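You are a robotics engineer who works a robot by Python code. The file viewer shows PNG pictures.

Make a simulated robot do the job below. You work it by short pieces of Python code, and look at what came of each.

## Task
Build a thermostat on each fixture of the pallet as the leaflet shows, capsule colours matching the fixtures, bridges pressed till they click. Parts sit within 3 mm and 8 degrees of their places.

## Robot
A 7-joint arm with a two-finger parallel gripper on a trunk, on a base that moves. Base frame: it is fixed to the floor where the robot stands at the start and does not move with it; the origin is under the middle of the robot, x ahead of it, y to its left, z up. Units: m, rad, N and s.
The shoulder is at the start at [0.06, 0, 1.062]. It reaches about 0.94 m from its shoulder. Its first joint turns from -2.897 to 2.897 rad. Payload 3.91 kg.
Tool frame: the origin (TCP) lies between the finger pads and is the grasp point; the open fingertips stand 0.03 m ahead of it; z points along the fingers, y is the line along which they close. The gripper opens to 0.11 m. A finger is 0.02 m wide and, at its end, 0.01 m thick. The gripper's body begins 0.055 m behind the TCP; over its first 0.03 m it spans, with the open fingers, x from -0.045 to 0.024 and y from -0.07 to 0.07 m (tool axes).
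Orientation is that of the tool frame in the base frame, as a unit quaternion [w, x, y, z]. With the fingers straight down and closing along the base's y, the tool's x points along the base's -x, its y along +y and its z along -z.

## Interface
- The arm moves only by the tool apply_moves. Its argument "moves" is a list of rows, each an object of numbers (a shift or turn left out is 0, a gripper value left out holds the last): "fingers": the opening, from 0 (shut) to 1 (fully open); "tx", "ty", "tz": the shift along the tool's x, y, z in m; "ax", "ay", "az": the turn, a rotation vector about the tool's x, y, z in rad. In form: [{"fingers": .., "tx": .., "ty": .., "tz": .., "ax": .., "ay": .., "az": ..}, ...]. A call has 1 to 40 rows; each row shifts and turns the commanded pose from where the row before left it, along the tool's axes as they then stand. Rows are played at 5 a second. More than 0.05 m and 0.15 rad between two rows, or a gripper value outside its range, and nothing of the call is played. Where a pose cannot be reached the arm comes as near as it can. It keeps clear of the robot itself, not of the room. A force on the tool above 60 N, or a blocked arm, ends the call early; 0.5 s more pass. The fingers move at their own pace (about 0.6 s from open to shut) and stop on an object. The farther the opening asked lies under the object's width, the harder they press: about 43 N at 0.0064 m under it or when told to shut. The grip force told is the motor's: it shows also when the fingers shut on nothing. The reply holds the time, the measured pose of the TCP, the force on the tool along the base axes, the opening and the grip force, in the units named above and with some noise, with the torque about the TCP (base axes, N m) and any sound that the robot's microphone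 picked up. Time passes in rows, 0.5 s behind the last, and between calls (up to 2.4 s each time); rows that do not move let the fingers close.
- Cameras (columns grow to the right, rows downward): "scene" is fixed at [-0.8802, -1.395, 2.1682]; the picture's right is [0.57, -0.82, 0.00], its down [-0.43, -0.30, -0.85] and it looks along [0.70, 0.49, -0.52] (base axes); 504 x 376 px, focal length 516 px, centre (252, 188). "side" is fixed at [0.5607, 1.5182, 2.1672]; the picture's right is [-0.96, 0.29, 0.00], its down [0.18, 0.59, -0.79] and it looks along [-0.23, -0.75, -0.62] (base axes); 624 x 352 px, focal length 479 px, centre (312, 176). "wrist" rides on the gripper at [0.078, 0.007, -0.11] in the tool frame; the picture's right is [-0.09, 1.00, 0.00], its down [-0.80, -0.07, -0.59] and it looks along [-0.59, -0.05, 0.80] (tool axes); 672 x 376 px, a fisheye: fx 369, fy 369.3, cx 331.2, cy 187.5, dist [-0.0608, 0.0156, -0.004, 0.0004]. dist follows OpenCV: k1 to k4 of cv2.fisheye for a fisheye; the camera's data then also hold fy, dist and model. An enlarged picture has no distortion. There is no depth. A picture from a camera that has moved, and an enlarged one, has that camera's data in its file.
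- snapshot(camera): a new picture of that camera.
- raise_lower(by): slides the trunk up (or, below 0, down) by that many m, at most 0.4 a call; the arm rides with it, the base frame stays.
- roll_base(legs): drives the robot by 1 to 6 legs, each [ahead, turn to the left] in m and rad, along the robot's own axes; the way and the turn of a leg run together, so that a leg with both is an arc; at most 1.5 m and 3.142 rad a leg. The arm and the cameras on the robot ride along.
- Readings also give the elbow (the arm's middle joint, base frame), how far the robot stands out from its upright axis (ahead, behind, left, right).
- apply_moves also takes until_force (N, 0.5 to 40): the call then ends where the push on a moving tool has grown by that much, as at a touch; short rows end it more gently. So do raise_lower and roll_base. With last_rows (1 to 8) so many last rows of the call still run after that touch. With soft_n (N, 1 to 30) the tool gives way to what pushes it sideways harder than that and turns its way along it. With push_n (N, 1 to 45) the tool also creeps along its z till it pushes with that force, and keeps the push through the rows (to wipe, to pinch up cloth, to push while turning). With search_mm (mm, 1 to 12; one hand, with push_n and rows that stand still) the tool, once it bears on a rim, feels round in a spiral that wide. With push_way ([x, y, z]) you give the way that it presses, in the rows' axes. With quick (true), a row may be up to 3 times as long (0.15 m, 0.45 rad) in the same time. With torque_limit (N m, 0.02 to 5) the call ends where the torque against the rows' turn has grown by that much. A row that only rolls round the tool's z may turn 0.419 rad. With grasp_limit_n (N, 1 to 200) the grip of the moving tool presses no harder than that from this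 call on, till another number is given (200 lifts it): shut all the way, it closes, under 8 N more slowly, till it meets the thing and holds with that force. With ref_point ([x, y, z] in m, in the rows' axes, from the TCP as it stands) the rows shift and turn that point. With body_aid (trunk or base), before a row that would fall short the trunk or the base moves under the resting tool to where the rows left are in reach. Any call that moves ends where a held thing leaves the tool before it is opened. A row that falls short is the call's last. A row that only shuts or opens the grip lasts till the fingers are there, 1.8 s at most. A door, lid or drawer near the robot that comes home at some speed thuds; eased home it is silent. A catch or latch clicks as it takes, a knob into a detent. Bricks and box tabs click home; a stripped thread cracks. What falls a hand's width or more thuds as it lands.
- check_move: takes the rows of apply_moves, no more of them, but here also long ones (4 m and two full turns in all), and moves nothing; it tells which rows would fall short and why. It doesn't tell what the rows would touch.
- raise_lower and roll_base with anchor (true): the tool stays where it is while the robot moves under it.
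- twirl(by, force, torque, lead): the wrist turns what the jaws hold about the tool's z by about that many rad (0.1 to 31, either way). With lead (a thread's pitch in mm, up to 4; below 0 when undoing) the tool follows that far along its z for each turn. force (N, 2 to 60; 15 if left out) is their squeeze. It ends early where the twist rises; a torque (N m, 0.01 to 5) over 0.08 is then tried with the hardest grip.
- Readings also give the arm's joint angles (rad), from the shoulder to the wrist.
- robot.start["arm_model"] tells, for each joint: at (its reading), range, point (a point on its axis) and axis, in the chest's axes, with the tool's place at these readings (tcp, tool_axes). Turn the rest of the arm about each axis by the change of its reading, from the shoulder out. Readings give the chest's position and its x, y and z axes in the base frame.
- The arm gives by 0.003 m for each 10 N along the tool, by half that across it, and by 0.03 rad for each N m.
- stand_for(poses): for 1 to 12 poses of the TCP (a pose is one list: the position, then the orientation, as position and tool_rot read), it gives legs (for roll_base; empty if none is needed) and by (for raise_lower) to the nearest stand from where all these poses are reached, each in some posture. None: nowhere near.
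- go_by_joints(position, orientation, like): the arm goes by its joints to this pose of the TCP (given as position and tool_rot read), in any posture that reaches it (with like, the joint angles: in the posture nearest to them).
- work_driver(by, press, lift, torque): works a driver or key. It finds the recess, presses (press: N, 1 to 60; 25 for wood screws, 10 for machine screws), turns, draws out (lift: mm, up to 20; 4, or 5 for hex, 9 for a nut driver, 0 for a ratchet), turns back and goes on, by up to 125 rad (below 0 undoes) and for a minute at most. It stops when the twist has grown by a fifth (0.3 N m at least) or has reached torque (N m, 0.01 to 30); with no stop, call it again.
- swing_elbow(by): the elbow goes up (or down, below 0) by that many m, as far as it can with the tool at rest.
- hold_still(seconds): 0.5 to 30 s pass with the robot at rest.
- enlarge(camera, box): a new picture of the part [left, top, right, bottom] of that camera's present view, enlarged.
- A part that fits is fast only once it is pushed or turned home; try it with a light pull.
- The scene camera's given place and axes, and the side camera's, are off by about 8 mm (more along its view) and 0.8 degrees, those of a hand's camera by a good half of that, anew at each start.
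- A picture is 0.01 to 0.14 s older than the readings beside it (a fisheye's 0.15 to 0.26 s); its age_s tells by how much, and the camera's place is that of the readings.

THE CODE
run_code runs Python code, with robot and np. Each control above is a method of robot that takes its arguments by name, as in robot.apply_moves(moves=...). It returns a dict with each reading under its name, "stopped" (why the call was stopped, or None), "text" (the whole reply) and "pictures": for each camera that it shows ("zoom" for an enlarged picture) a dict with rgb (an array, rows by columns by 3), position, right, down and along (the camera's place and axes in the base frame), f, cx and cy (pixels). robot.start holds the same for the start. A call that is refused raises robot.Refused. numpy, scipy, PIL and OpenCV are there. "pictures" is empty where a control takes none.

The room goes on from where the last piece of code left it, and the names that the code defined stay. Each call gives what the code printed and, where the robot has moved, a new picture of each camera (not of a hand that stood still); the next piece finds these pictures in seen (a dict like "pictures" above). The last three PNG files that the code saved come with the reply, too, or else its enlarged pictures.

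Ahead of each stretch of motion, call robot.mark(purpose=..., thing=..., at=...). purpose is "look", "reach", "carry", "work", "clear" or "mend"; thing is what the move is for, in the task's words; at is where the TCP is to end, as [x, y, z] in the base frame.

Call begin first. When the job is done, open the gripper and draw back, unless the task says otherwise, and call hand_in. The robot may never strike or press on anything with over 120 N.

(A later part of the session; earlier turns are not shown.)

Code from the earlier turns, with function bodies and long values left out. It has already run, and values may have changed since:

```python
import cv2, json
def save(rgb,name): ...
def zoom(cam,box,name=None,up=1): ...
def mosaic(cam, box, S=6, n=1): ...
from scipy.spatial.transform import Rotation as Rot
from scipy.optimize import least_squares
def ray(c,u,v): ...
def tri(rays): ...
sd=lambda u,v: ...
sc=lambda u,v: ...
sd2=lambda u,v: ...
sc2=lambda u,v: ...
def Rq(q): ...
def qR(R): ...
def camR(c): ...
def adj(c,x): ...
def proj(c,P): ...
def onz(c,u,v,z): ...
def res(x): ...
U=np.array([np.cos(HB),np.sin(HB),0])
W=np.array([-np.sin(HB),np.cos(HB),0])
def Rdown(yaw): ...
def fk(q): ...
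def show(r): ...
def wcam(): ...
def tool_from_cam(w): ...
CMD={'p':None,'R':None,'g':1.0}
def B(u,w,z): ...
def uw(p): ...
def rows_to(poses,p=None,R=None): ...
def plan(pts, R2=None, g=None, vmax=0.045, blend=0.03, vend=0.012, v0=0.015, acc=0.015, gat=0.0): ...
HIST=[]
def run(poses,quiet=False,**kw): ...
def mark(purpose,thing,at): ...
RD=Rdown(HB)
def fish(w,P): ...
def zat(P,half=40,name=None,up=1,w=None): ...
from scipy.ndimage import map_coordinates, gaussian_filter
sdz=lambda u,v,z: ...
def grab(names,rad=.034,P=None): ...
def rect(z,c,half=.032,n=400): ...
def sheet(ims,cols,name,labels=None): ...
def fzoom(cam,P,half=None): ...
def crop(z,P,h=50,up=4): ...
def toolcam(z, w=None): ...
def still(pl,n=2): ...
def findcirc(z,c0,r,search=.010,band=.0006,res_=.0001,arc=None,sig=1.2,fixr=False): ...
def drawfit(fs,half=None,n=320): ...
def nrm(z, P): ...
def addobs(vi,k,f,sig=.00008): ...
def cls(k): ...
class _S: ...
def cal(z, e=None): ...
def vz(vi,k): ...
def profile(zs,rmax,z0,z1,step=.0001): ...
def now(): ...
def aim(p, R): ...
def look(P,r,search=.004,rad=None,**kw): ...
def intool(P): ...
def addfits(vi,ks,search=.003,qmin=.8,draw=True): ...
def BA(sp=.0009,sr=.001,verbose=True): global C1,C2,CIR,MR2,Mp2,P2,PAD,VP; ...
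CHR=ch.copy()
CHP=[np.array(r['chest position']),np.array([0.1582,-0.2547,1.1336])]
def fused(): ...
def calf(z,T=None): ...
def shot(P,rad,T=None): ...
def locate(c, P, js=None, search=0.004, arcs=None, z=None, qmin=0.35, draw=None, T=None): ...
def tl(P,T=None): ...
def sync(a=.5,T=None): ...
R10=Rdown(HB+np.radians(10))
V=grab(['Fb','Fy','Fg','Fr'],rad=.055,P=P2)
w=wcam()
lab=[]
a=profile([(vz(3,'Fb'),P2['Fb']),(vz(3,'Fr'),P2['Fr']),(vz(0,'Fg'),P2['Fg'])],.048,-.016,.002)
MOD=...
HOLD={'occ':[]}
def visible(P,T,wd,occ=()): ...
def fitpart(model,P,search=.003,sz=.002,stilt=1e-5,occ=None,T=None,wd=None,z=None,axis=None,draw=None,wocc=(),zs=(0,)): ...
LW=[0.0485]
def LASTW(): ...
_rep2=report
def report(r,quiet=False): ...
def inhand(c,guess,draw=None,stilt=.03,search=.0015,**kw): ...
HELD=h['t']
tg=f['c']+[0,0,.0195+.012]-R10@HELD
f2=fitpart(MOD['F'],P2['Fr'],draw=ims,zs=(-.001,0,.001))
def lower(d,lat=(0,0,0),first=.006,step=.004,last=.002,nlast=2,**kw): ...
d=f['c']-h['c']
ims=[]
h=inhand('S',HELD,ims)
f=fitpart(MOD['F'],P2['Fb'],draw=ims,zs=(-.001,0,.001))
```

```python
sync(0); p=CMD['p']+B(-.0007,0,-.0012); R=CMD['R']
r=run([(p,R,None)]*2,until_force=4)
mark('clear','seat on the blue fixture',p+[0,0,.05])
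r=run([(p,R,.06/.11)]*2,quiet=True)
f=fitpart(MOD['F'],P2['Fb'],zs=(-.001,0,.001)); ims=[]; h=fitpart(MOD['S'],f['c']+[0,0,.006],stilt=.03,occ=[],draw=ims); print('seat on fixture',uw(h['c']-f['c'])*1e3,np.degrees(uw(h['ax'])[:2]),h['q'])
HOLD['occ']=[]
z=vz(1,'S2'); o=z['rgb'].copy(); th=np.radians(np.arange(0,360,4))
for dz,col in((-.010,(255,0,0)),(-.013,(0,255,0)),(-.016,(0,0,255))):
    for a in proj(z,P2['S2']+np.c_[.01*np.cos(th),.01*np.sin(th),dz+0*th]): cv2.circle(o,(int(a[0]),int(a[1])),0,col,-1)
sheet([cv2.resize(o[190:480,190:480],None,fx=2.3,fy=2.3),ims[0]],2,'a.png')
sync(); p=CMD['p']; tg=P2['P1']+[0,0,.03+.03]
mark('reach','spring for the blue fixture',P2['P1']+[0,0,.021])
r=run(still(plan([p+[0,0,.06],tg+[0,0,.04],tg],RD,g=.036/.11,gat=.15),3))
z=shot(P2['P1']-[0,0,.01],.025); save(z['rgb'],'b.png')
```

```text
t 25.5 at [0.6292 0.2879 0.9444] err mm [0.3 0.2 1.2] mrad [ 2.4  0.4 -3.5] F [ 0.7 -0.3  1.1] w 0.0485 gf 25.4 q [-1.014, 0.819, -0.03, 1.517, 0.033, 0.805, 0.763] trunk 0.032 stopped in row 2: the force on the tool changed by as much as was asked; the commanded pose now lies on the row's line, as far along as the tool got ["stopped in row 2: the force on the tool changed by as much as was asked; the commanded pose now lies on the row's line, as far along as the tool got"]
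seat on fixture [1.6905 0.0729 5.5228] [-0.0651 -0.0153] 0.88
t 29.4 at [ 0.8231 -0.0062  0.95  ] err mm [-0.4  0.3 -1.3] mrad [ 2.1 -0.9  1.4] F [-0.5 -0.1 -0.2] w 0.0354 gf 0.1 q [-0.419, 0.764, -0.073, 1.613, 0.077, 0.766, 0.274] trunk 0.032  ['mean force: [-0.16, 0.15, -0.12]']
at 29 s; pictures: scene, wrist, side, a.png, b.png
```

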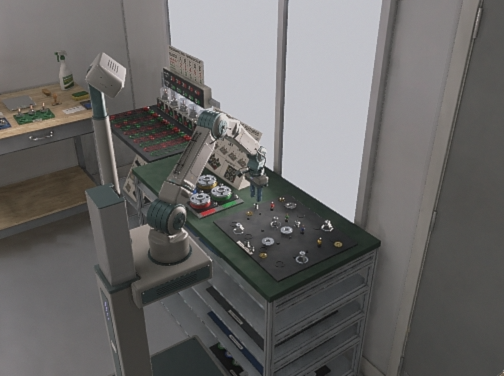

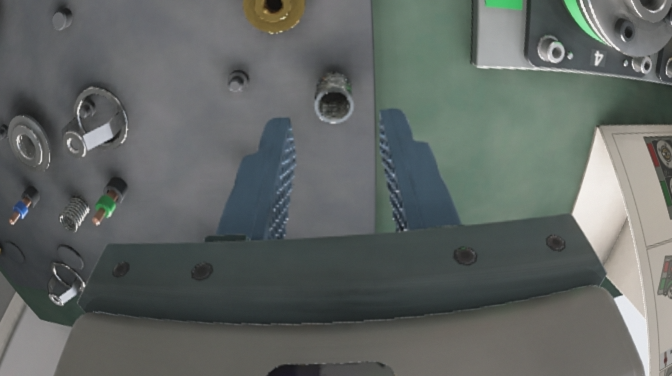

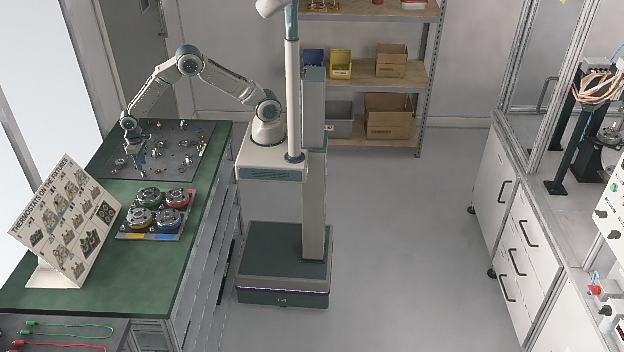

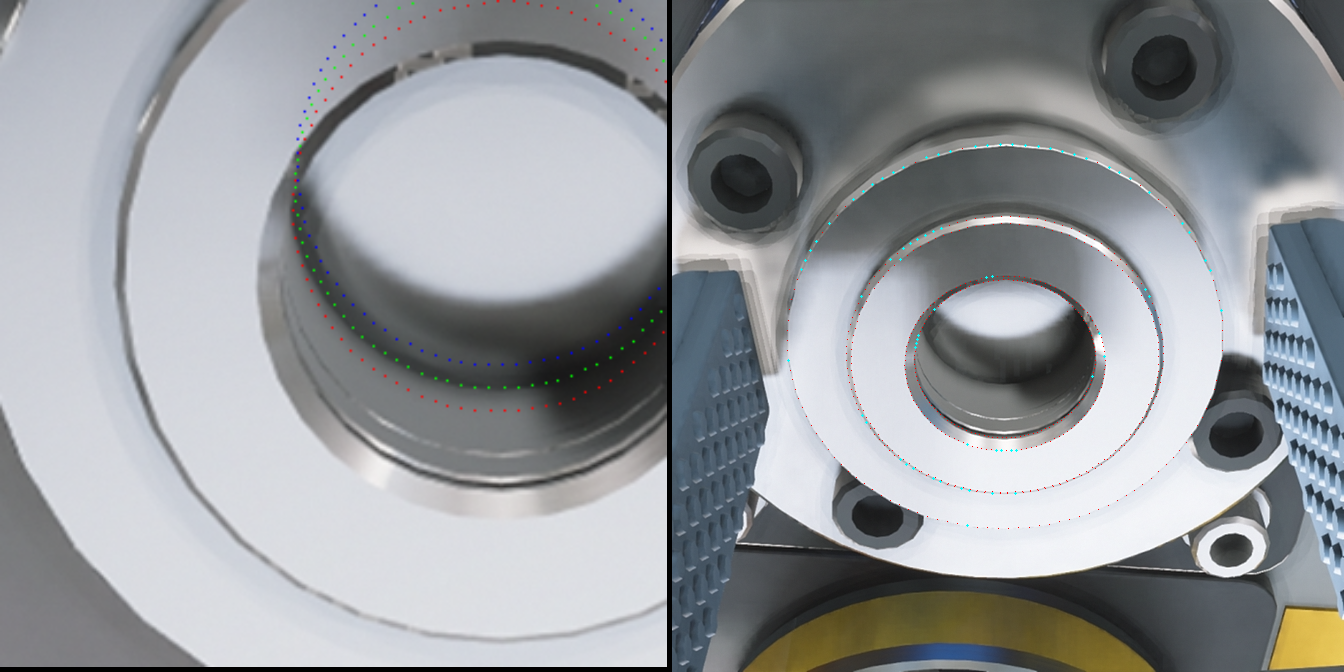

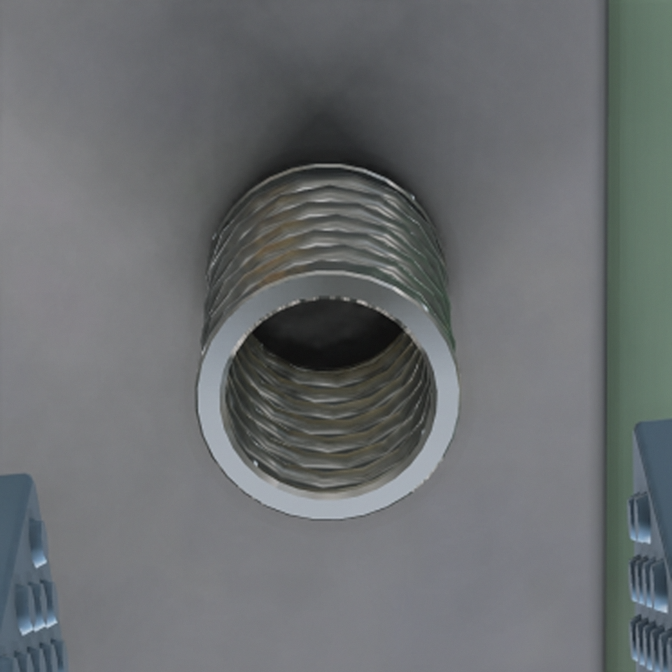

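```python
_vis=visible
NOV=[False]
def visible(P,T,wd,occ=()):
    return np.ones(len(P),bool) if NOV[0] else _vis(P,T,wd,occ)
def ffit(cam,model,P,draw=None,n=3,**kw):
    z=fzoom(cam,P); z['rgb']=np.mean([fzoom(cam,P)['rgb'] for i in range(n)],0).astype(np.uint8)
    up=4; uv=proj(z,P); h=84; z2=dict(z); z2['rgb']=crop(z,P,h,up); z2.update(f=z['f']*up,cx=(z['cx']-uv[0]+h)*up,cy=(z['cy']-uv[1]+h)*up)
    NOV[0]=True
    try: return fitpart(model,P,z=z2,sz=1e-5,draw=draw,occ=[],**kw)
    finally: NOV[0]=False
ims=[]
for cam in('side','scene'):
    a=ffit(cam,[(.0447,-.0092,'')],P2['Fb'],ims); b=ffit(cam,[(.02495,-.00271,''),(.0177,-.0003,''),(.0113,0,'')],P2['Fb']+[0,0,.0057],ims); print(cam,uw(a['c']),uw(b['c']-a['c'])*1e3,a['q'],b['q'])
sheet(ims,2,'a.png')
zz=[(z,None)]
for r_ in(.0095,.0077):
    f=findcirc(z,P2['P1'],r_,.003); print(uw(f['c']),f['r'],f['q'])
c=findcirc(z,P2['P1'],.0095,.003)['c']
f=findcirc(z,np.r_[c[:2],.8655],.0095,.002,arc=[(30,150)]); print(uw(f['c']),f['r'],f['q'])
a=profile([(z,c)]+[(vz(0,k),findcirc(vz(0,k),P2[k],.0095,.003)['c']) for k in('P3','P4')],.012,-.004,.002); save(cv2.resize(a,None,fx=2,fy=2),'b.png')
```

```text
side [0.6278 0.2875 0.9169] [ 2.2489 -0.061   5.7   ] 0.51 0.61
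scene [0.626  0.286  0.9169] [ 0.3176 -1.5093  5.7   ] 0.2 0.21
[ 0.8229 -0.0069  0.8912] 0.009694961895209634 0.9666666666666667
[ 0.8232 -0.0069  0.8912] 0.007857185225411442 0.9083333333333333
[ 0.8234 -0.007   0.8655] 0.00919935305438774 0.975
[(7.5, 0.1, 0.71), (7.5, 1.3, 0.63), (9.7, -0.1, 0.63), (7.3, -3.5, 0.51), (7.5, -2.6, 0.5), (10.1, -2.5, 0.37)]
at 29 s; pictures: a.png, b.png
```

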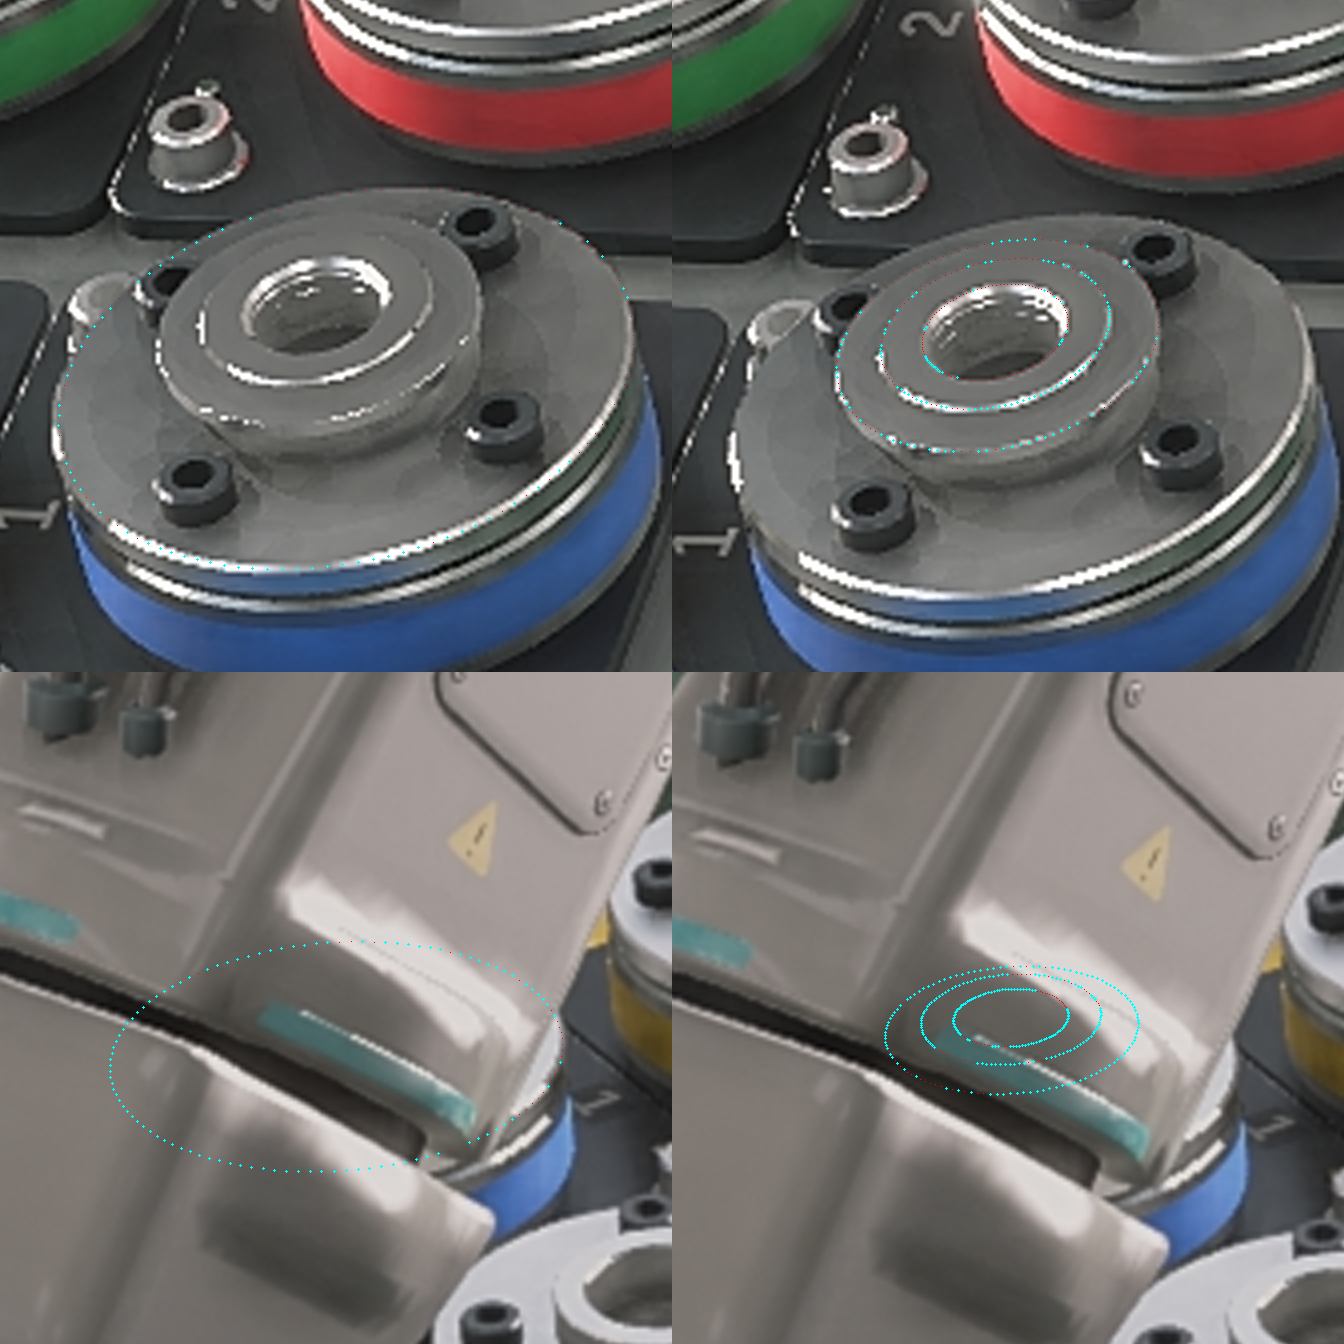

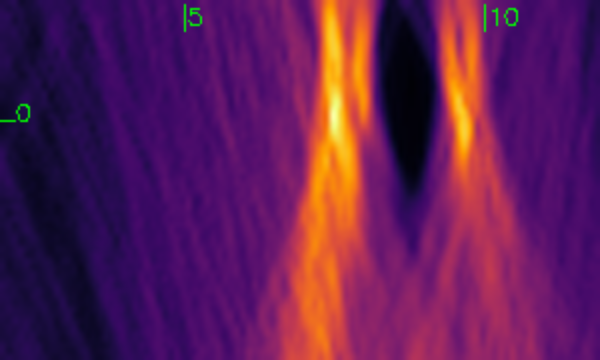

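```python
def fus(h):
    pf,Rf=fk(h['q']); pf=CHR@pf+np.mean(CHP,0)+B(.0001,0,-.0007); Rf=CHR@Rf
    return (h['cp']+h['pos']+pf)/3,Rot.from_matrix([h['cR'],Rf]).mean().as_matrix()
def H4(p,R): T=np.eye(4);T[:3,:3]=R;T[:3,3]=p;return T
sy={6:.5,7:.5,8:0,9:0,11:.5}; chain=[H4(HIST[0]['cmd'],HIST[0]['cmdR'])]
for i in range(1,len(HIST)):
    p,R=HIST[i-1]['cmd'],HIST[i-1]['cmdR']
    if i in sy:
        p,Rm=fus(HIST[i-1]); R=Rot.from_rotvec(sy[i]*Rot.from_matrix(Rm@R.T).as_rotvec()).as_matrix()@R
    chain.append(chain[-1]@np.linalg.inv(H4(p,R))@H4(HIST[i]['cmd'],HIST[i]['cmdR']))
def errs(x):
    D=H4(x[:3],Rot.from_rotvec(x[3:6]).as_matrix()); out=[]
    for i,(T,h) in enumerate(zip(chain,HIST)):
        T=chain[0]@D@np.linalg.inv(chain[0])@T; p,R=fus(h); out.append(np.r_[uw(p-T[:3,3]-(x[6]*np.array([0,0,1]) if i>=9 else 0)),uw(Rot.from_matrix(R@T[:3,:3].T).as_rotvec())])
    return np.array(out)
so_=least_squares(lambda x:(errs(x)/[.001,.001,.001,.003,.003,.003])[2:].ravel(),np.zeros(7)); print(so_.x*1e3)
for i,(e,h) in enumerate(zip(errs(so_.x),HIST)): print(i,np.round(e*1e3,1),h['q'],h.get('chest'))
```

```text
[-0.7639 -1.2849  0.3595 -1.3012  1.2688  3.3073  0.7687]
0 [-0.4  1.3  1.4  1.8  1.1 -2.3] [-0.089, 0.113, -0.239, 2.208, 0.04, 0.826, -0.206] None
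1 [-0.6  1.4  1.   2.1  0.7 -2.2] [-0.089, 0.113, -0.239, 2.21, 0.04, 0.824, -0.206] None
2 [-0.7  1.4  1.1  2.1  0.7 -2.2] [-0.089, 0.113, -0.239, 2.21, 0.04, 0.824, -0.206] None
3 [ 0.4  1.2  0.2  1.8 -1.3 -2.9] [-0.321, 0.586, -0.113, 1.881, 0.105, 0.679, 0.115] None
4 [ 0.8 -0.6 -0.3  4.8 -1.8  0.7] [-0.297, 0.726, -0.087, 1.887, 0.12, 0.532, 0.089] None
5 [-0.  -1.   0.5 -2.3  5.4  0.3] [-0.309, 0.728, -0.094, 1.883, 0.117, 0.543, 0.099] None
6 [-1.  -0.2 -1.1 -2.6 -2.4  4. ] [-0.904, 0.56, -0.065, 1.707, 0.04, 0.873, 0.663] [0.1584, -0.2545, 1.1331]
7 [-1.6 -0.5 -0.6  0.9  0.5 -1.2] [-1.019, 0.773, -0.031, 1.518, 0.033, 0.848, 0.768] [0.1584, -0.2545, 1.1331]
8 [ 0.4 -0.5  0.2  1.   1.  -2.2] [-1.012, 0.819, -0.03, 1.517, 0.035, 0.805, 0.763] [0.1582, -0.2546, 1.1332]
9 [ 0.7 -0.2  0.6  0.2  0.3 -0.6] [-1.014, 0.819, -0.03, 1.517, 0.033, 0.805, 0.763] [0.1583, -0.2546, 1.1331]
10 [ 0.6 -0.1  0.1 -0.3  0.1 -0.4] [-1.014, 0.82, -0.03, 1.515, 0.033, 0.806, 0.764] [0.1584, -0.2545, 1.1331]
11 [ 0.5  0.5 -0.7  0.9 -0.9  2.7] [-0.419, 0.764, -0.073, 1.613, 0.077, 0.766, 0.274] [0.1584, -0.2547, 1.1331]
at 29 s; pictures: none, as the robot has not moved
```

```python
T=chain[0]@H4(so_.x[:3],Rot.from_rotvec(so_.x[3:6]).as_matrix())@np.linalg.inv(chain[0])@chain[-1]
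CMD['p']=T[:3,3]+[0,0,so_.x[6]]; CMD['R']=T[:3,:3].copy()
def soft(a=.25,az=None):
    p,R=fused(); e=p-CMD['p']; CMD['p']=CMD['p']+e*np.array([a,a,a if az is None else az]); CMD['R']=Rot.from_rotvec(a*.6*Rot.from_matrix(R@CMD['R'].T).as_rotvec()).as_matrix()@CMD['R']
def goal(d,keep=.5):
    # command that should shift the real tool by d
    p,R=fused(); return p+d-keep*(p-CMD['p'])
MOD['P']=[(.0097,-.0003,''),(.0093,0,''),(.0079,0,''),(.0075,-.0003,'in')]
ims=[]; f=fitpart(MOD['P'],P2['P1'],occ=[],draw=ims,sz=.0007); print(uw(f['c']),f['q'])
def grasp(c,want,g0,g1,R=None,thing='',n=3):
    # c: located part (world); want: its place in the tool frame
    p,Rn=fused(); R=CMD['R'] if R is None else R; tg=goal(c-R@np.array(want)-p)
    mark('reach',thing,tg)
    pl=plan([np.r_[tg[:2],tg[2]+.6*(CMD['p'][2]-tg[2])],tg],R,vend=.005,v0=.01,acc=.008,blend=.01)
    return run(pl+[(tg,R,None)]+[(tg,R,g1/.11)]*n) if g1 is not None else run(still(pl,2))
r=grasp(f['c'],[0,0,.021],None,.0135,RD,'spring for the blue fixture')
h=inhand('P',np.array([0,0,.021]),ims,stilt=1e-5,search=.003,zs=(-.001,0,.001)); HELD=h['t']; sheet(ims,2,'a.png')
```

```text
[ 0.8222 -0.0069  0.893 ] 0.67
t 31.9 at [ 0.8232 -0.0091  0.9134] err mm [ 1.2 -1.9 -1. ] mrad [2.5 0.6 1.2] F [0.4 0.4 0.2] w 0.0184 gf 26.1 q [-0.412, 0.827, -0.068, 1.618, 0.08, 0.7, 0.269] trunk 0.032  ['mean force: [0.07, -0.11, -0.03]']
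in hand [ 0.6   0.05 20.36] tilt deg [0.  0.1] 0.8 432
at 32 s; pictures: scene, wrist, side, a.png
```

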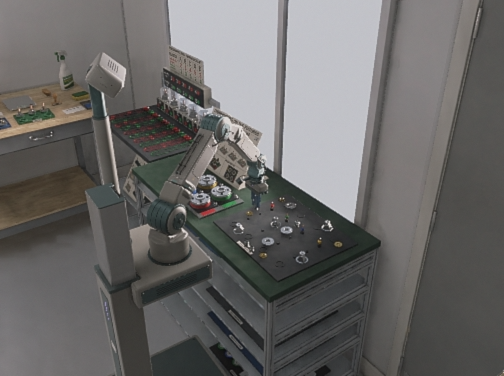

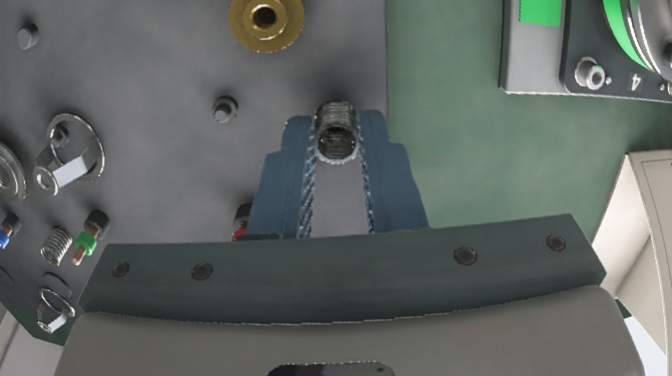

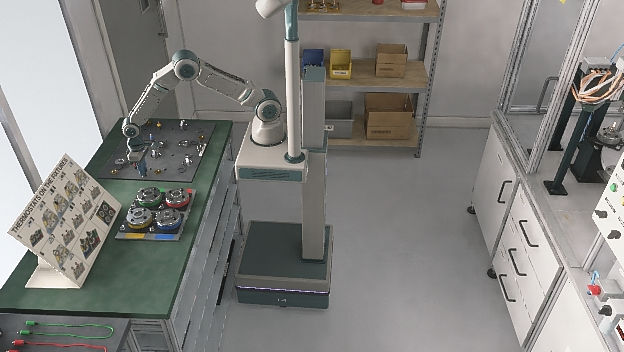

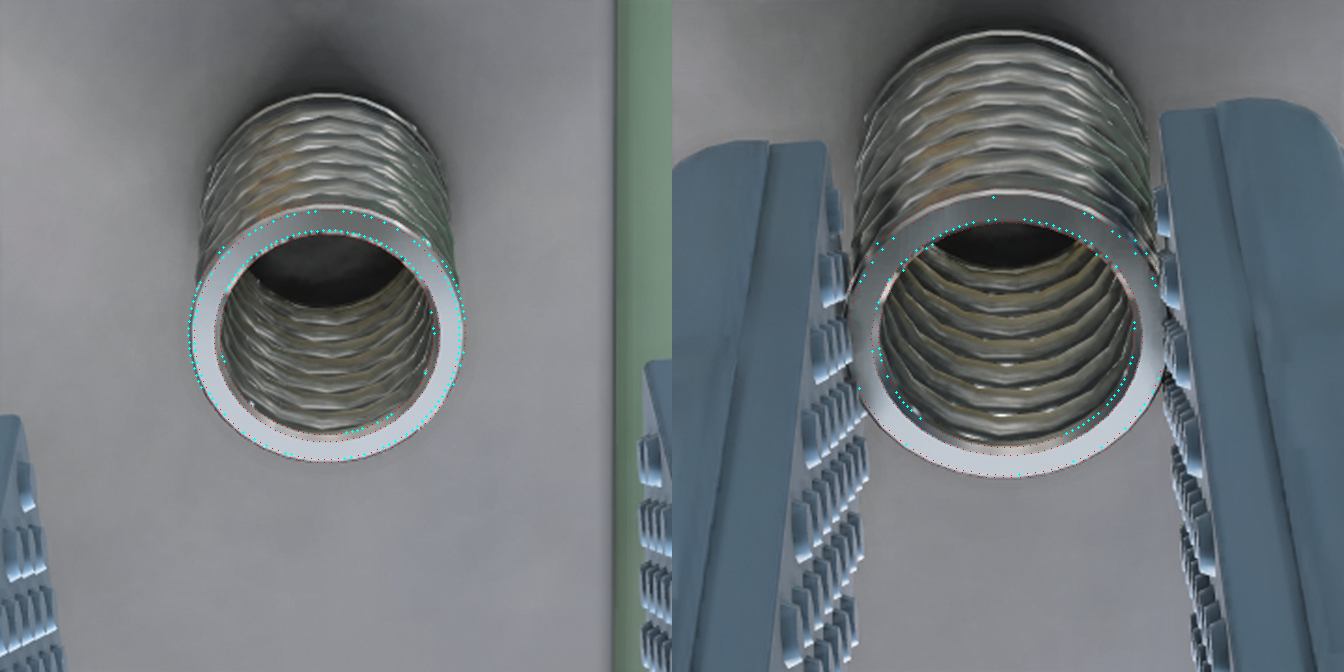

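```python
z=h['z']; c=np.r_[h['c'][:2],.8912]+B(.001,0,0)
for r_ in(.0097,.0079,.0075):
    f=findcirc(z,c,r_,.001 if r_>.009 else 0,band=.0003); c=f['c'] if r_>.009 else c; print(uw(f['c']),f['r'],f['q'],tl(f['c'])*1e3)
f=findcirc(z,np.r_[c[:2],.8655],.0092,.001,arc=[(30,150)]); print(uw(f['c']),f['r'],f['q'],uw(c)[0]-(uw(f['c'])[0]-f['r']))
MOD['P']=[(.00972,-.0001,''),(.00788,0,''),(.00755,-.0003,'in')]
ims=[];h=inhand('P',np.array([0,0,.022]),ims,stilt=1e-5,search=.001,sz=.001); HELD=h['t']
def occP(H): return [(H[0],H[1],H[2],H[2]+.026,.0098)]
HOLD['occ']=occP(HELD); soft()
SE={'Fb':P2['Fb']+B(.0016,0,.0057)}
def carry(tg,R,thing,fin,lift=.07,over=.03,zmin=None):
    p=CMD['p']; zt=max(p[2]+lift*.5,tg[2]+over,zmin or 0)
    mark('carry',thing,fin)
    return run(still(plan([np.r_[p[:2],max(p[2]+lift,zt-.015)],np.r_[tg[:2],zt],tg],R,blend=.04,vend=.005,v0=.012,acc=.012),3))
tg=SE['Fb']+[0,0,.026+.009]-RD@HELD
r=carry(tg,RD,'spring for the blue fixture',tg-[0,0,.022])
h=inhand('P',HELD,ims,stilt=1e-5,search=.001,sz=.001)
f=fitpart(MOD['S'],SE['Fb'],draw=ims,zs=(-.001,0,.001)); print(uw(f['c']),f['q'],f['n'],'held-target',uw(h['c']-f['c'])*1e3)
f2=fitpart(MOD['F'][4:],P2['Fb'],draw=ims,zs=(-.001,0,.001),wocc=[(f['c'],-.006,0,.025)]); print(uw(f2['c']),f2['q'],f2['n'],'seat-fixture',uw(f['c']-f2['c'])*1e3)
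sheet(ims,2,'a.png')
```

```text
[ 0.8234 -0.009   0.8912] 0.00973340246114179 0.9666666666666667 [-0.2731  0.0191 22.1828]
[ 0.8237 -0.009   0.8912] 0.007898356032332604 0.9333333333333333 [-0.5811  0.0051 22.1826]
[ 0.8232 -0.009   0.8912] 0.007464005986955291 0.9833333333333333 [-0.0877 -0.0027 22.1828]
[ 0.8249 -0.0091  0.8655] 0.009878862995339781 0.875 0.008431294608917228
in hand [-0.3   0.03 21.96] tilt deg [0.  0.1] 0.79 331
t 35.4 at [0.6294 0.2888 0.9789] err mm [ 0.4  0.6 -0.7] mrad [1.5 1.6 0.5] F [-1.7 -0.1 -0.4] w 0.0184 gf 25.5 q [-1.026, 0.768, -0.049, 1.501, 0.047, 0.874, 0.925] trunk 0.032  ['mean force: [-0.11, 0.1, -0.07]']
in hand [-0.7   0.01 22.47] tilt deg [0.1 0.1] 0.79 332
[0.6297 0.2874 0.9226] 0.87 313 held-target [ 0.3595  1.4989 33.7958]
[0.6278 0.2873 0.9176] 0.92 178 seat-fixture [1.8907 0.0602 5.0538]
at 35 s; pictures: scene, wrist, side, a.png
```

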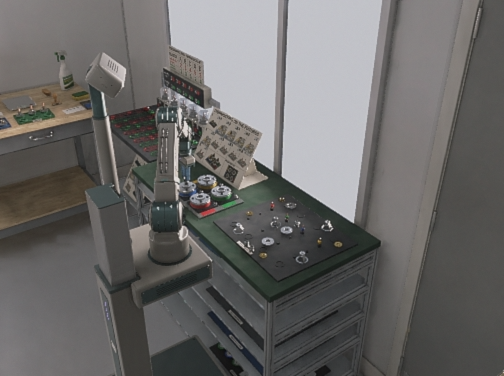

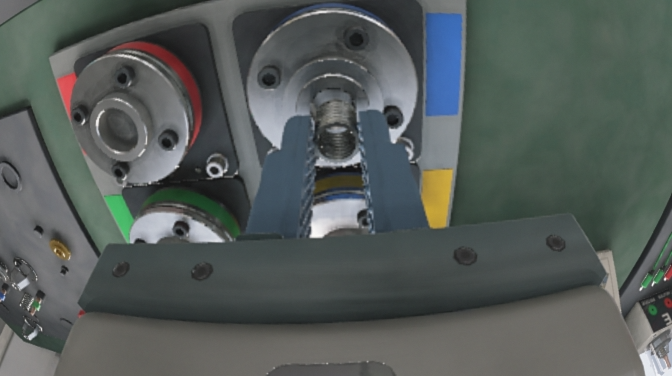

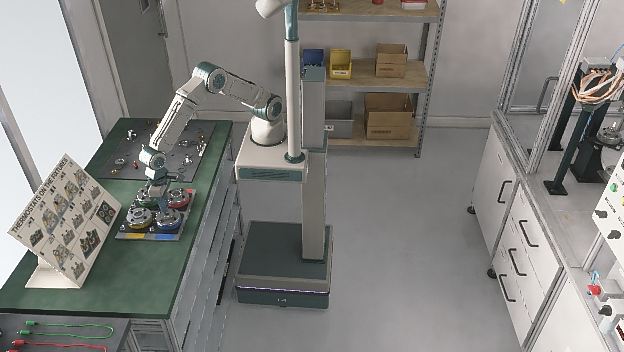

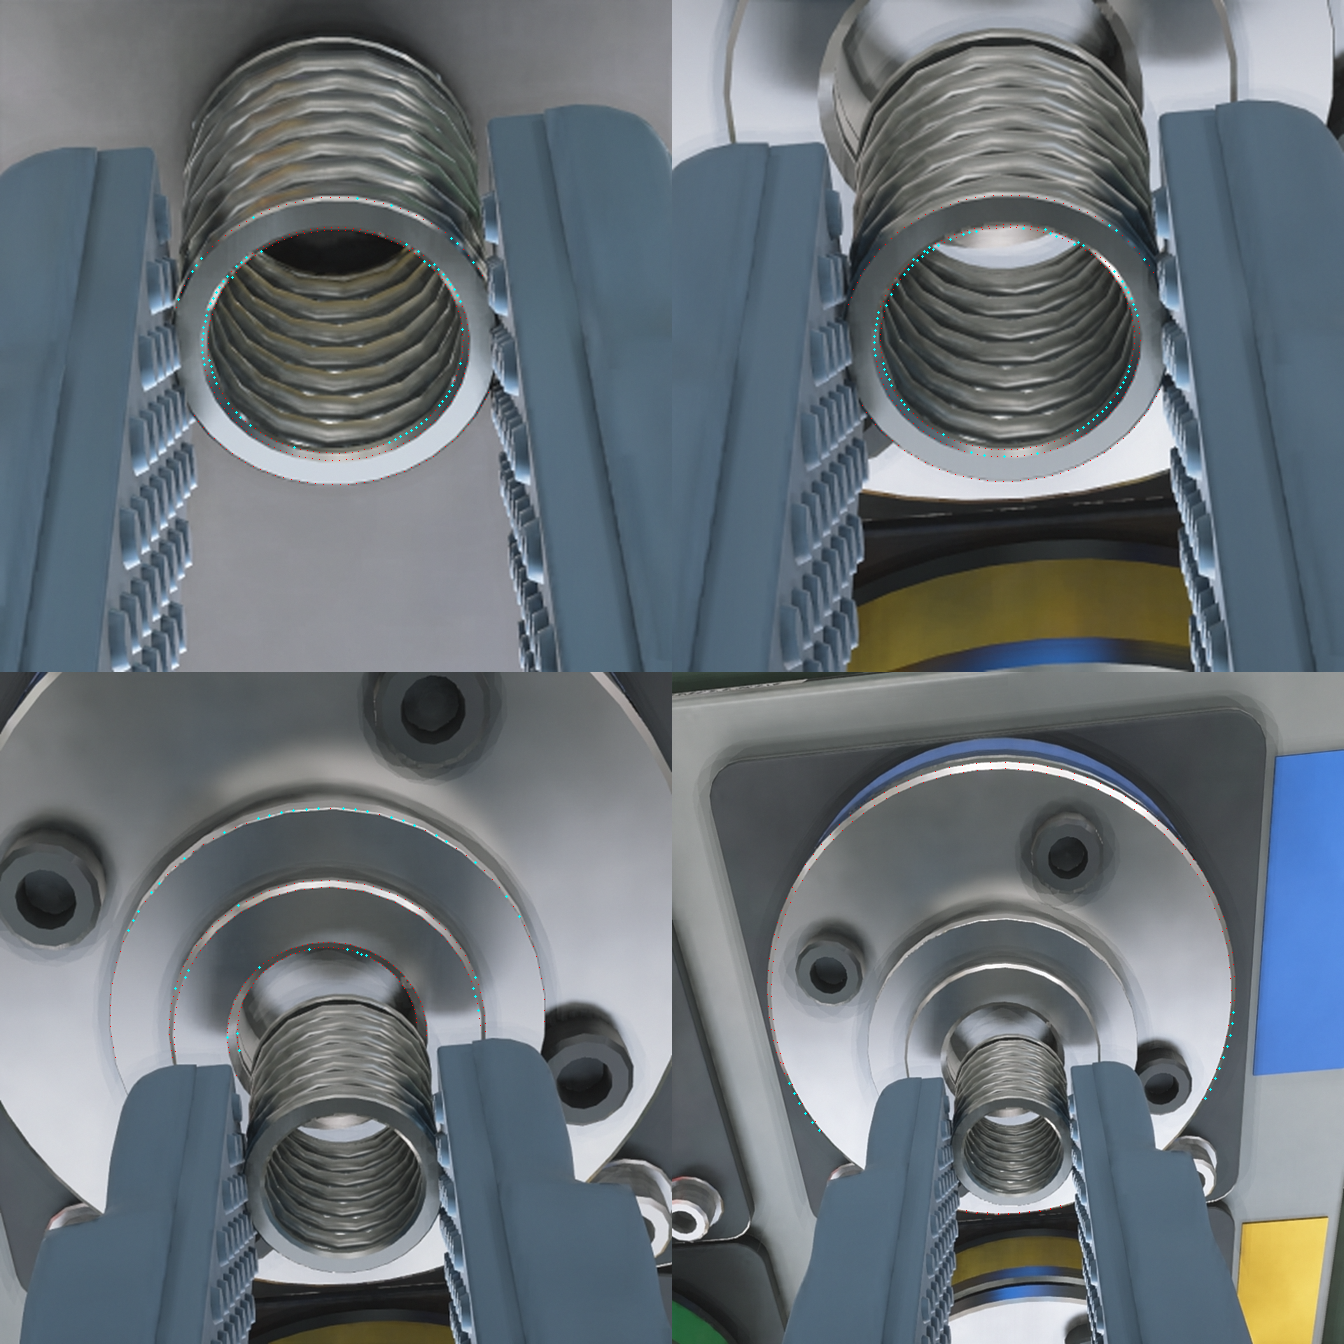

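```python
soft(); d=f['c']-h['c']; tg=goal(d+[0,0,.026]); R=CMD['R']   # tg: spring's foot level with the seat's top
pl=[(tg+[0,0,.004],R,None),(tg+[0,0,.001],R,None),(tg-[0,0,.002],R,None),(tg-[0,0,.005],R,None),(tg+B(-.001,0,-.008),R,None),(tg+B(-.002,0,-.0105),R,None),(tg+B(-.002,0,-.0105),R,None)]
r=run(pl,until_force=5)
def stack(F,ims=None,wocc=()):
    f=fitpart(MOD['S'],SE[F],draw=ims,zs=(-.001,0,.001),wocc=wocc); f2=fitpart(MOD['F'][4:],np.r_[P2[F][:2],f['c'][2]-.0056],draw=ims,sz=.0003,wocc=[(f['c'],-.006,0,.025)]+list(wocc))
    print('seat',uw(f['c']),f['q'],f['n'],'seat-fixture',np.round(uw(f['c']-f2['c'])*1e3,2),f2['q']); return f,f2
ims=[];h=inhand('P',HELD,ims,stilt=1e-5,search=.001,sz=.001); f,f2=stack('Fb',ims); print('held-seat',uw(h['c']-f['c'])*1e3); sheet(ims[:2],2,'a.png')
```

```text
t 37.0 at [0.6282 0.2881 0.9617] err mm [1.3 1.  0.8] mrad [1.6 0.3 0.7] F [-0.5 -0.2 -1.1] w 0.0184 gf 25.8 q [-1.026, 0.791, -0.047, 1.515, 0.047, 0.836, 0.925] trunk 0.032  []
in hand [-0.56 -0.02 22.21] tilt deg [0.  0.1] 0.82 332
seat [0.6294 0.2879 0.9215] 0.8 193 seat-fixture [ 2.04 -0.12  5.08] 0.91
held-seat [-0.7293  0.169  17.9817]
at 37 s; pictures: scene, wrist, side, a.png
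```

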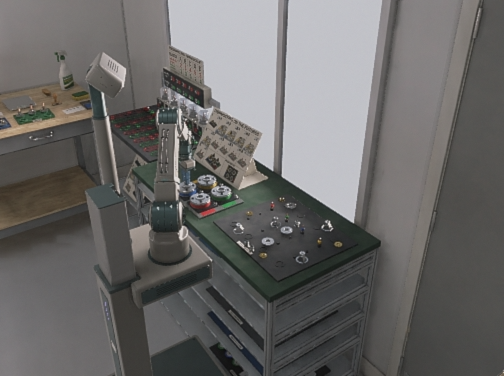

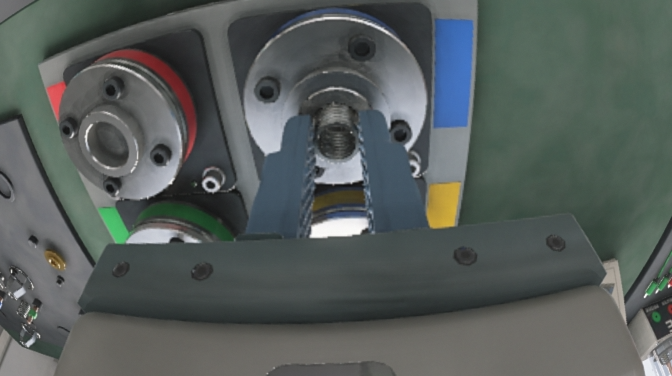

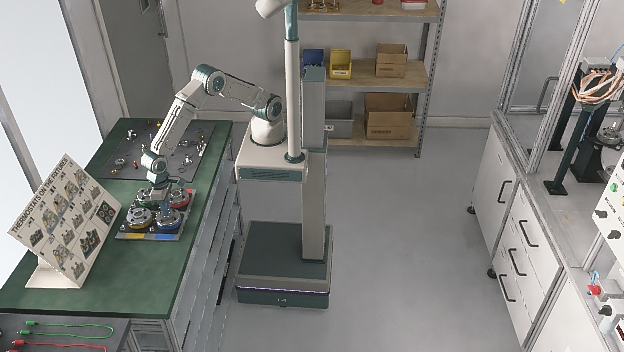

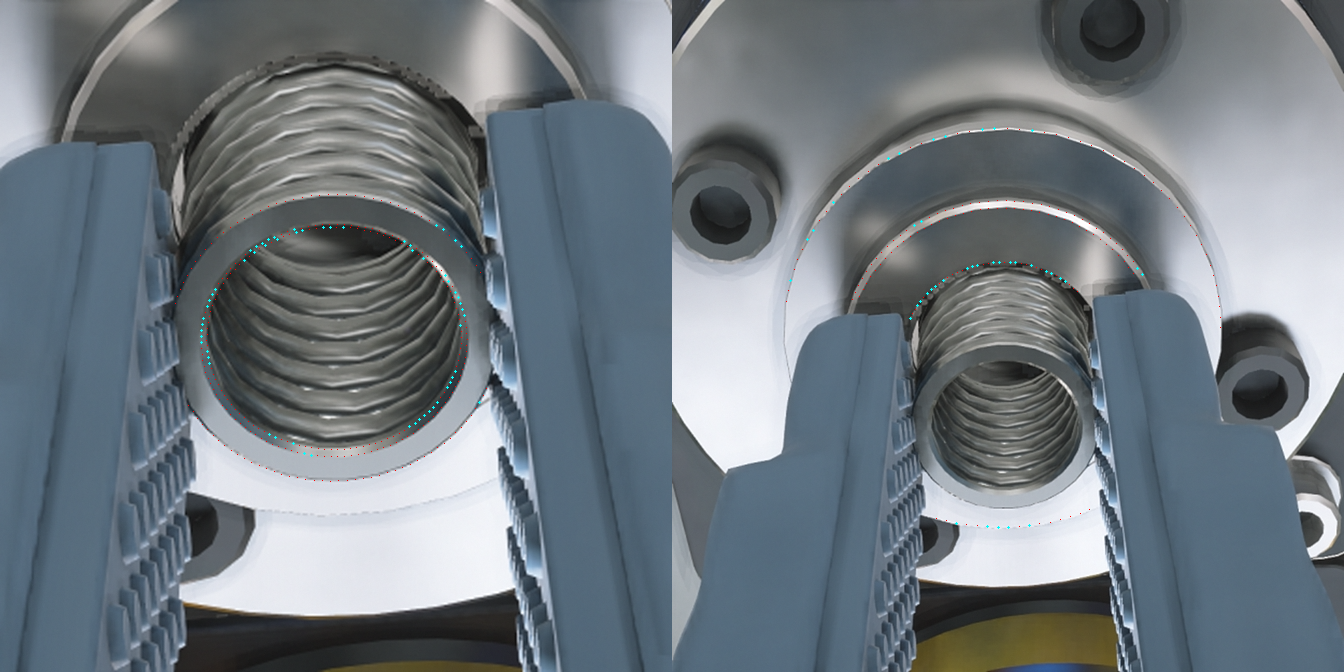

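```python
p=CMD['p']; R=CMD['R']
r=run([(p+B(-.0012,0,-.001),R,None),(p+B(-.0024,0,-.002),R,None),(p+B(-.0024,0,-.002),R,None)],until_force=5)
ims=[];h=inhand('P',HELD,ims,stilt=1e-5,search=.001,sz=.001); f,f2=stack('Fb',ims); print('held-seat',uw(h['c']-f['c'])*1e3,'held-fix',uw(h['c']-f2['c'])*1e3); sheet(ims[:2],2,'a.png')
```

```text
t 37.8 at [0.6257 0.2874 0.9592] err mm [1.2 0.3 0.3] mrad [0.3 0.8 0.7] F [-0.5  0.3  0.3] w 0.0184 gf 26.4 q [-1.03, 0.791, -0.047, 1.524, 0.047, 0.829, 0.929] trunk 0.032  []
in hand [-0.55 -0.03 22.18] tilt deg [0.1 0. ] 0.81 332
seat [0.6269 0.2874 0.9226] 0.77 175 seat-fixture [-0.16 -0.25  5.51] 0.92
held-seat [-0.6964  0.0022 14.4482] held-fix [-0.8574 -0.2456 19.9592]
at 38 s; pictures: scene, wrist, side, a.png
```

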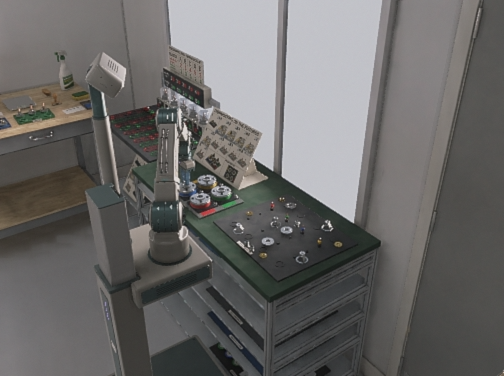

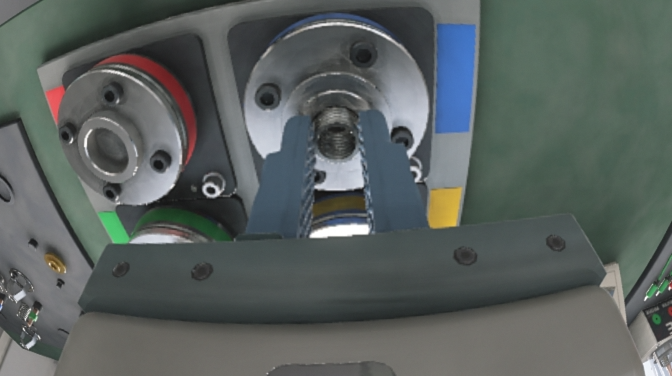

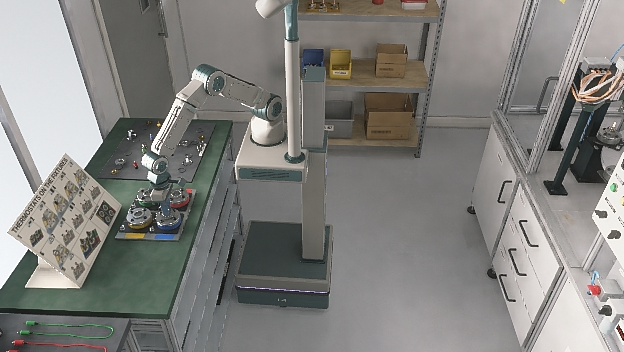

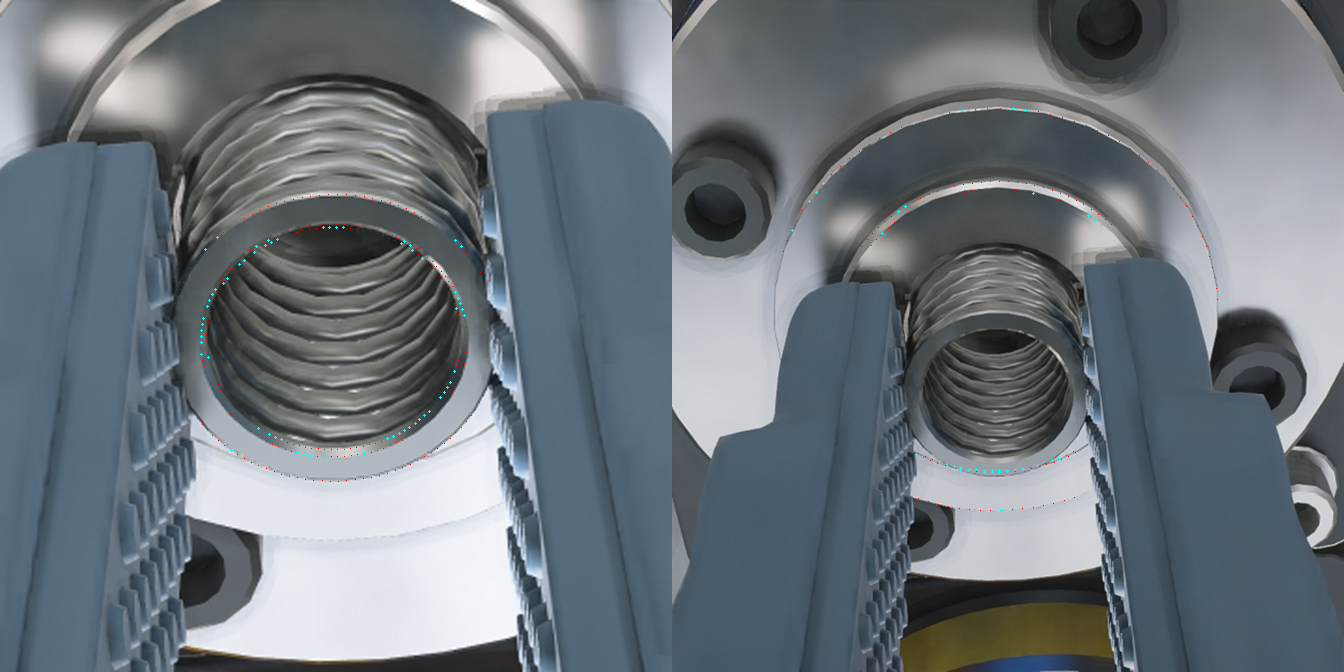

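```python
def touch(dmax,lat=(0,0,0),step=.0012,F=3.5):
    p=CMD['p']+np.r_[lat[0],lat[1],0]; R=CMD['R']; n=int(np.ceil(dmax/step))
    r=run([(p-[0,0,dmax*(i+1)/n],R,None) for i in range(n)],until_force=F)
    if r['stopped']: CMD['p'][2]=fused()[0][2]-.0003
    return r
r=touch(.0048,B(.0006,0,0))
h=inhand('P',HELD,None,stilt=1e-5,search=.001,sz=.001); f,f2=stack('Fb'); print('held-seat',uw(h['c']-f['c'])*1e3)
```

```text
t 39.0 at [0.6257 0.2883 0.9551] err mm [0.6 1.2 1.1] mrad [ 2.6 -1.2  1.2] F [-0.1  1.5  3.5] w 0.0184 gf 25.5 q [-1.03, 0.798, -0.047, 1.522, 0.047, 0.82, 0.929] trunk 0.032  []
in hand [-0.42 -0.02 21.98] tilt deg [-0.1  0.2] 0.84 332
seat [0.6267 0.2879 0.9225] 0.94 154 seat-fixture [-0.91 -0.39  5.21] 0.9
held-seat [-0.5404  0.4178 10.6402]
at 39 s; pictures: scene, wrist, side, 399_zoom.png, 402_zoom.png, 405_zoom.png
```

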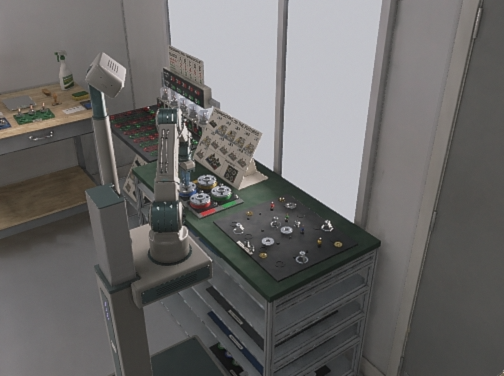

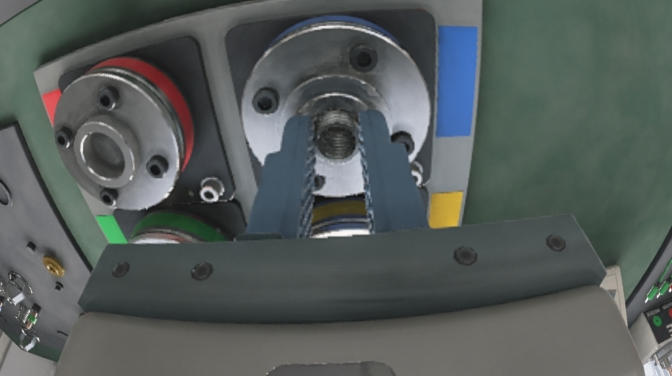

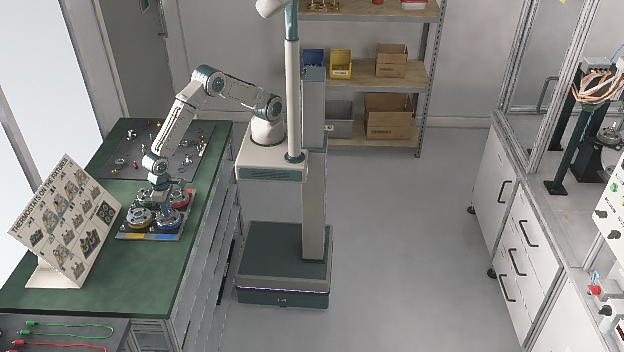

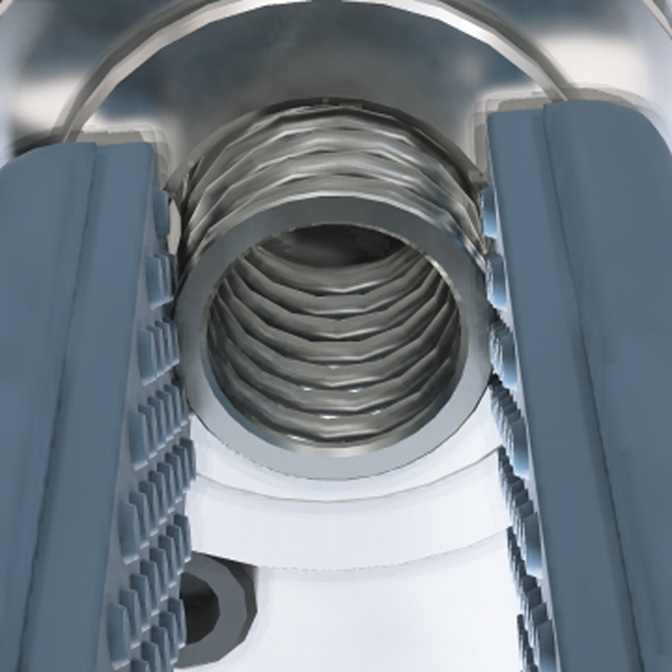

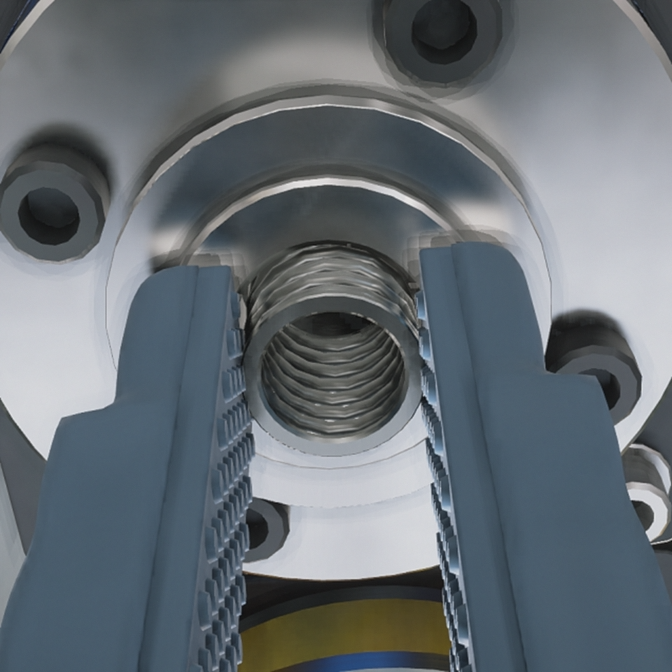

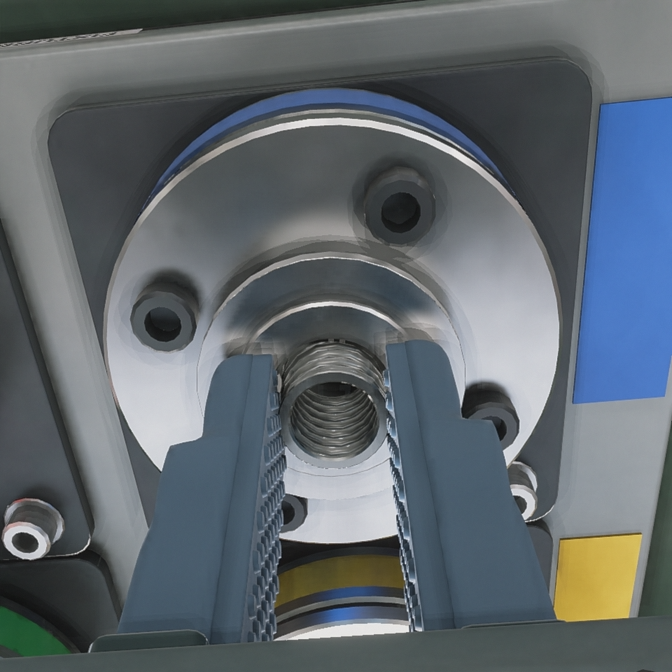

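```python
SE['Fb']=P2['Fb']+B(-.0006,-.0003,.0057)
def release(thing,g,n=2,up=0):
    mark('clear',thing,CMD['p']+[0,0,.05]); p=CMD['p']+[0,0,up]
    r=run([(p,CMD['R'],g/.11)]*n,quiet=True); HOLD['occ']=[]; return r
def reach(c,ztool,g,R,thing,hov=.032,lift=.055,zmin=None,over=.035):
    p=CMD['p']; fin=c+[0,0,ztool]; tg=fin+[0,0,hov]; mark('reach',thing,fin)
    zt=max(tg[2]+over,zmin or 0)
    return run(still(plan([p+[0,0,lift],np.r_[tg[:2],zt],tg],R,g=g/.11,gat=.15,blend=.04,vend=.006,v0=.012,acc=.012),3))
r=release('spring on the blue fixture',.028,up=.0005)
f=fitpart(MOD['S'],SE['Fb'],zs=(-.001,0,.001),wocc=[(SE['Fb'],0,.011,.0098)]); h=fitpart(MOD['P'],f['c']+[0,0,.0105],sz=.003,zs=(-.002,0,.002)); print('spring-seat',uw(h['c']-f['c'])*1e3,h['q'])
soft()
r=reach(P2['B2'],.0205,.045,RD,'brass disc for the blue fixture')
ims=[]; f=fitpart(MOD['B'],P2['B2'],draw=ims,sz=.001); print(uw(f['c']),f['q'],uw(f['c']-P2['B2'])*1e3); sheet(ims,1,'a.png')
```

```text
spring-seat [-0.822   0.0983 10.6879] 0.88
t 43.1 at [ 0.7714 -0.0323  0.9316] err mm [ 0.5 -0.8  0.1] mrad [ 1.1 -0.1  1.2] F [-0.1 -0.6 -0.5] w 0.0456 gf 0.0 q [-0.407, 0.688, -0.072, 1.847, 0.082, 0.609, 0.248] trunk 0.032  ['mean force: [0.13, -0.54, -0.03]']
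[ 0.7711 -0.0314  0.8791] 0.9 [0.2486 0.076  0.0931]
at 43 s; pictures: scene, wrist, side, a.png
```

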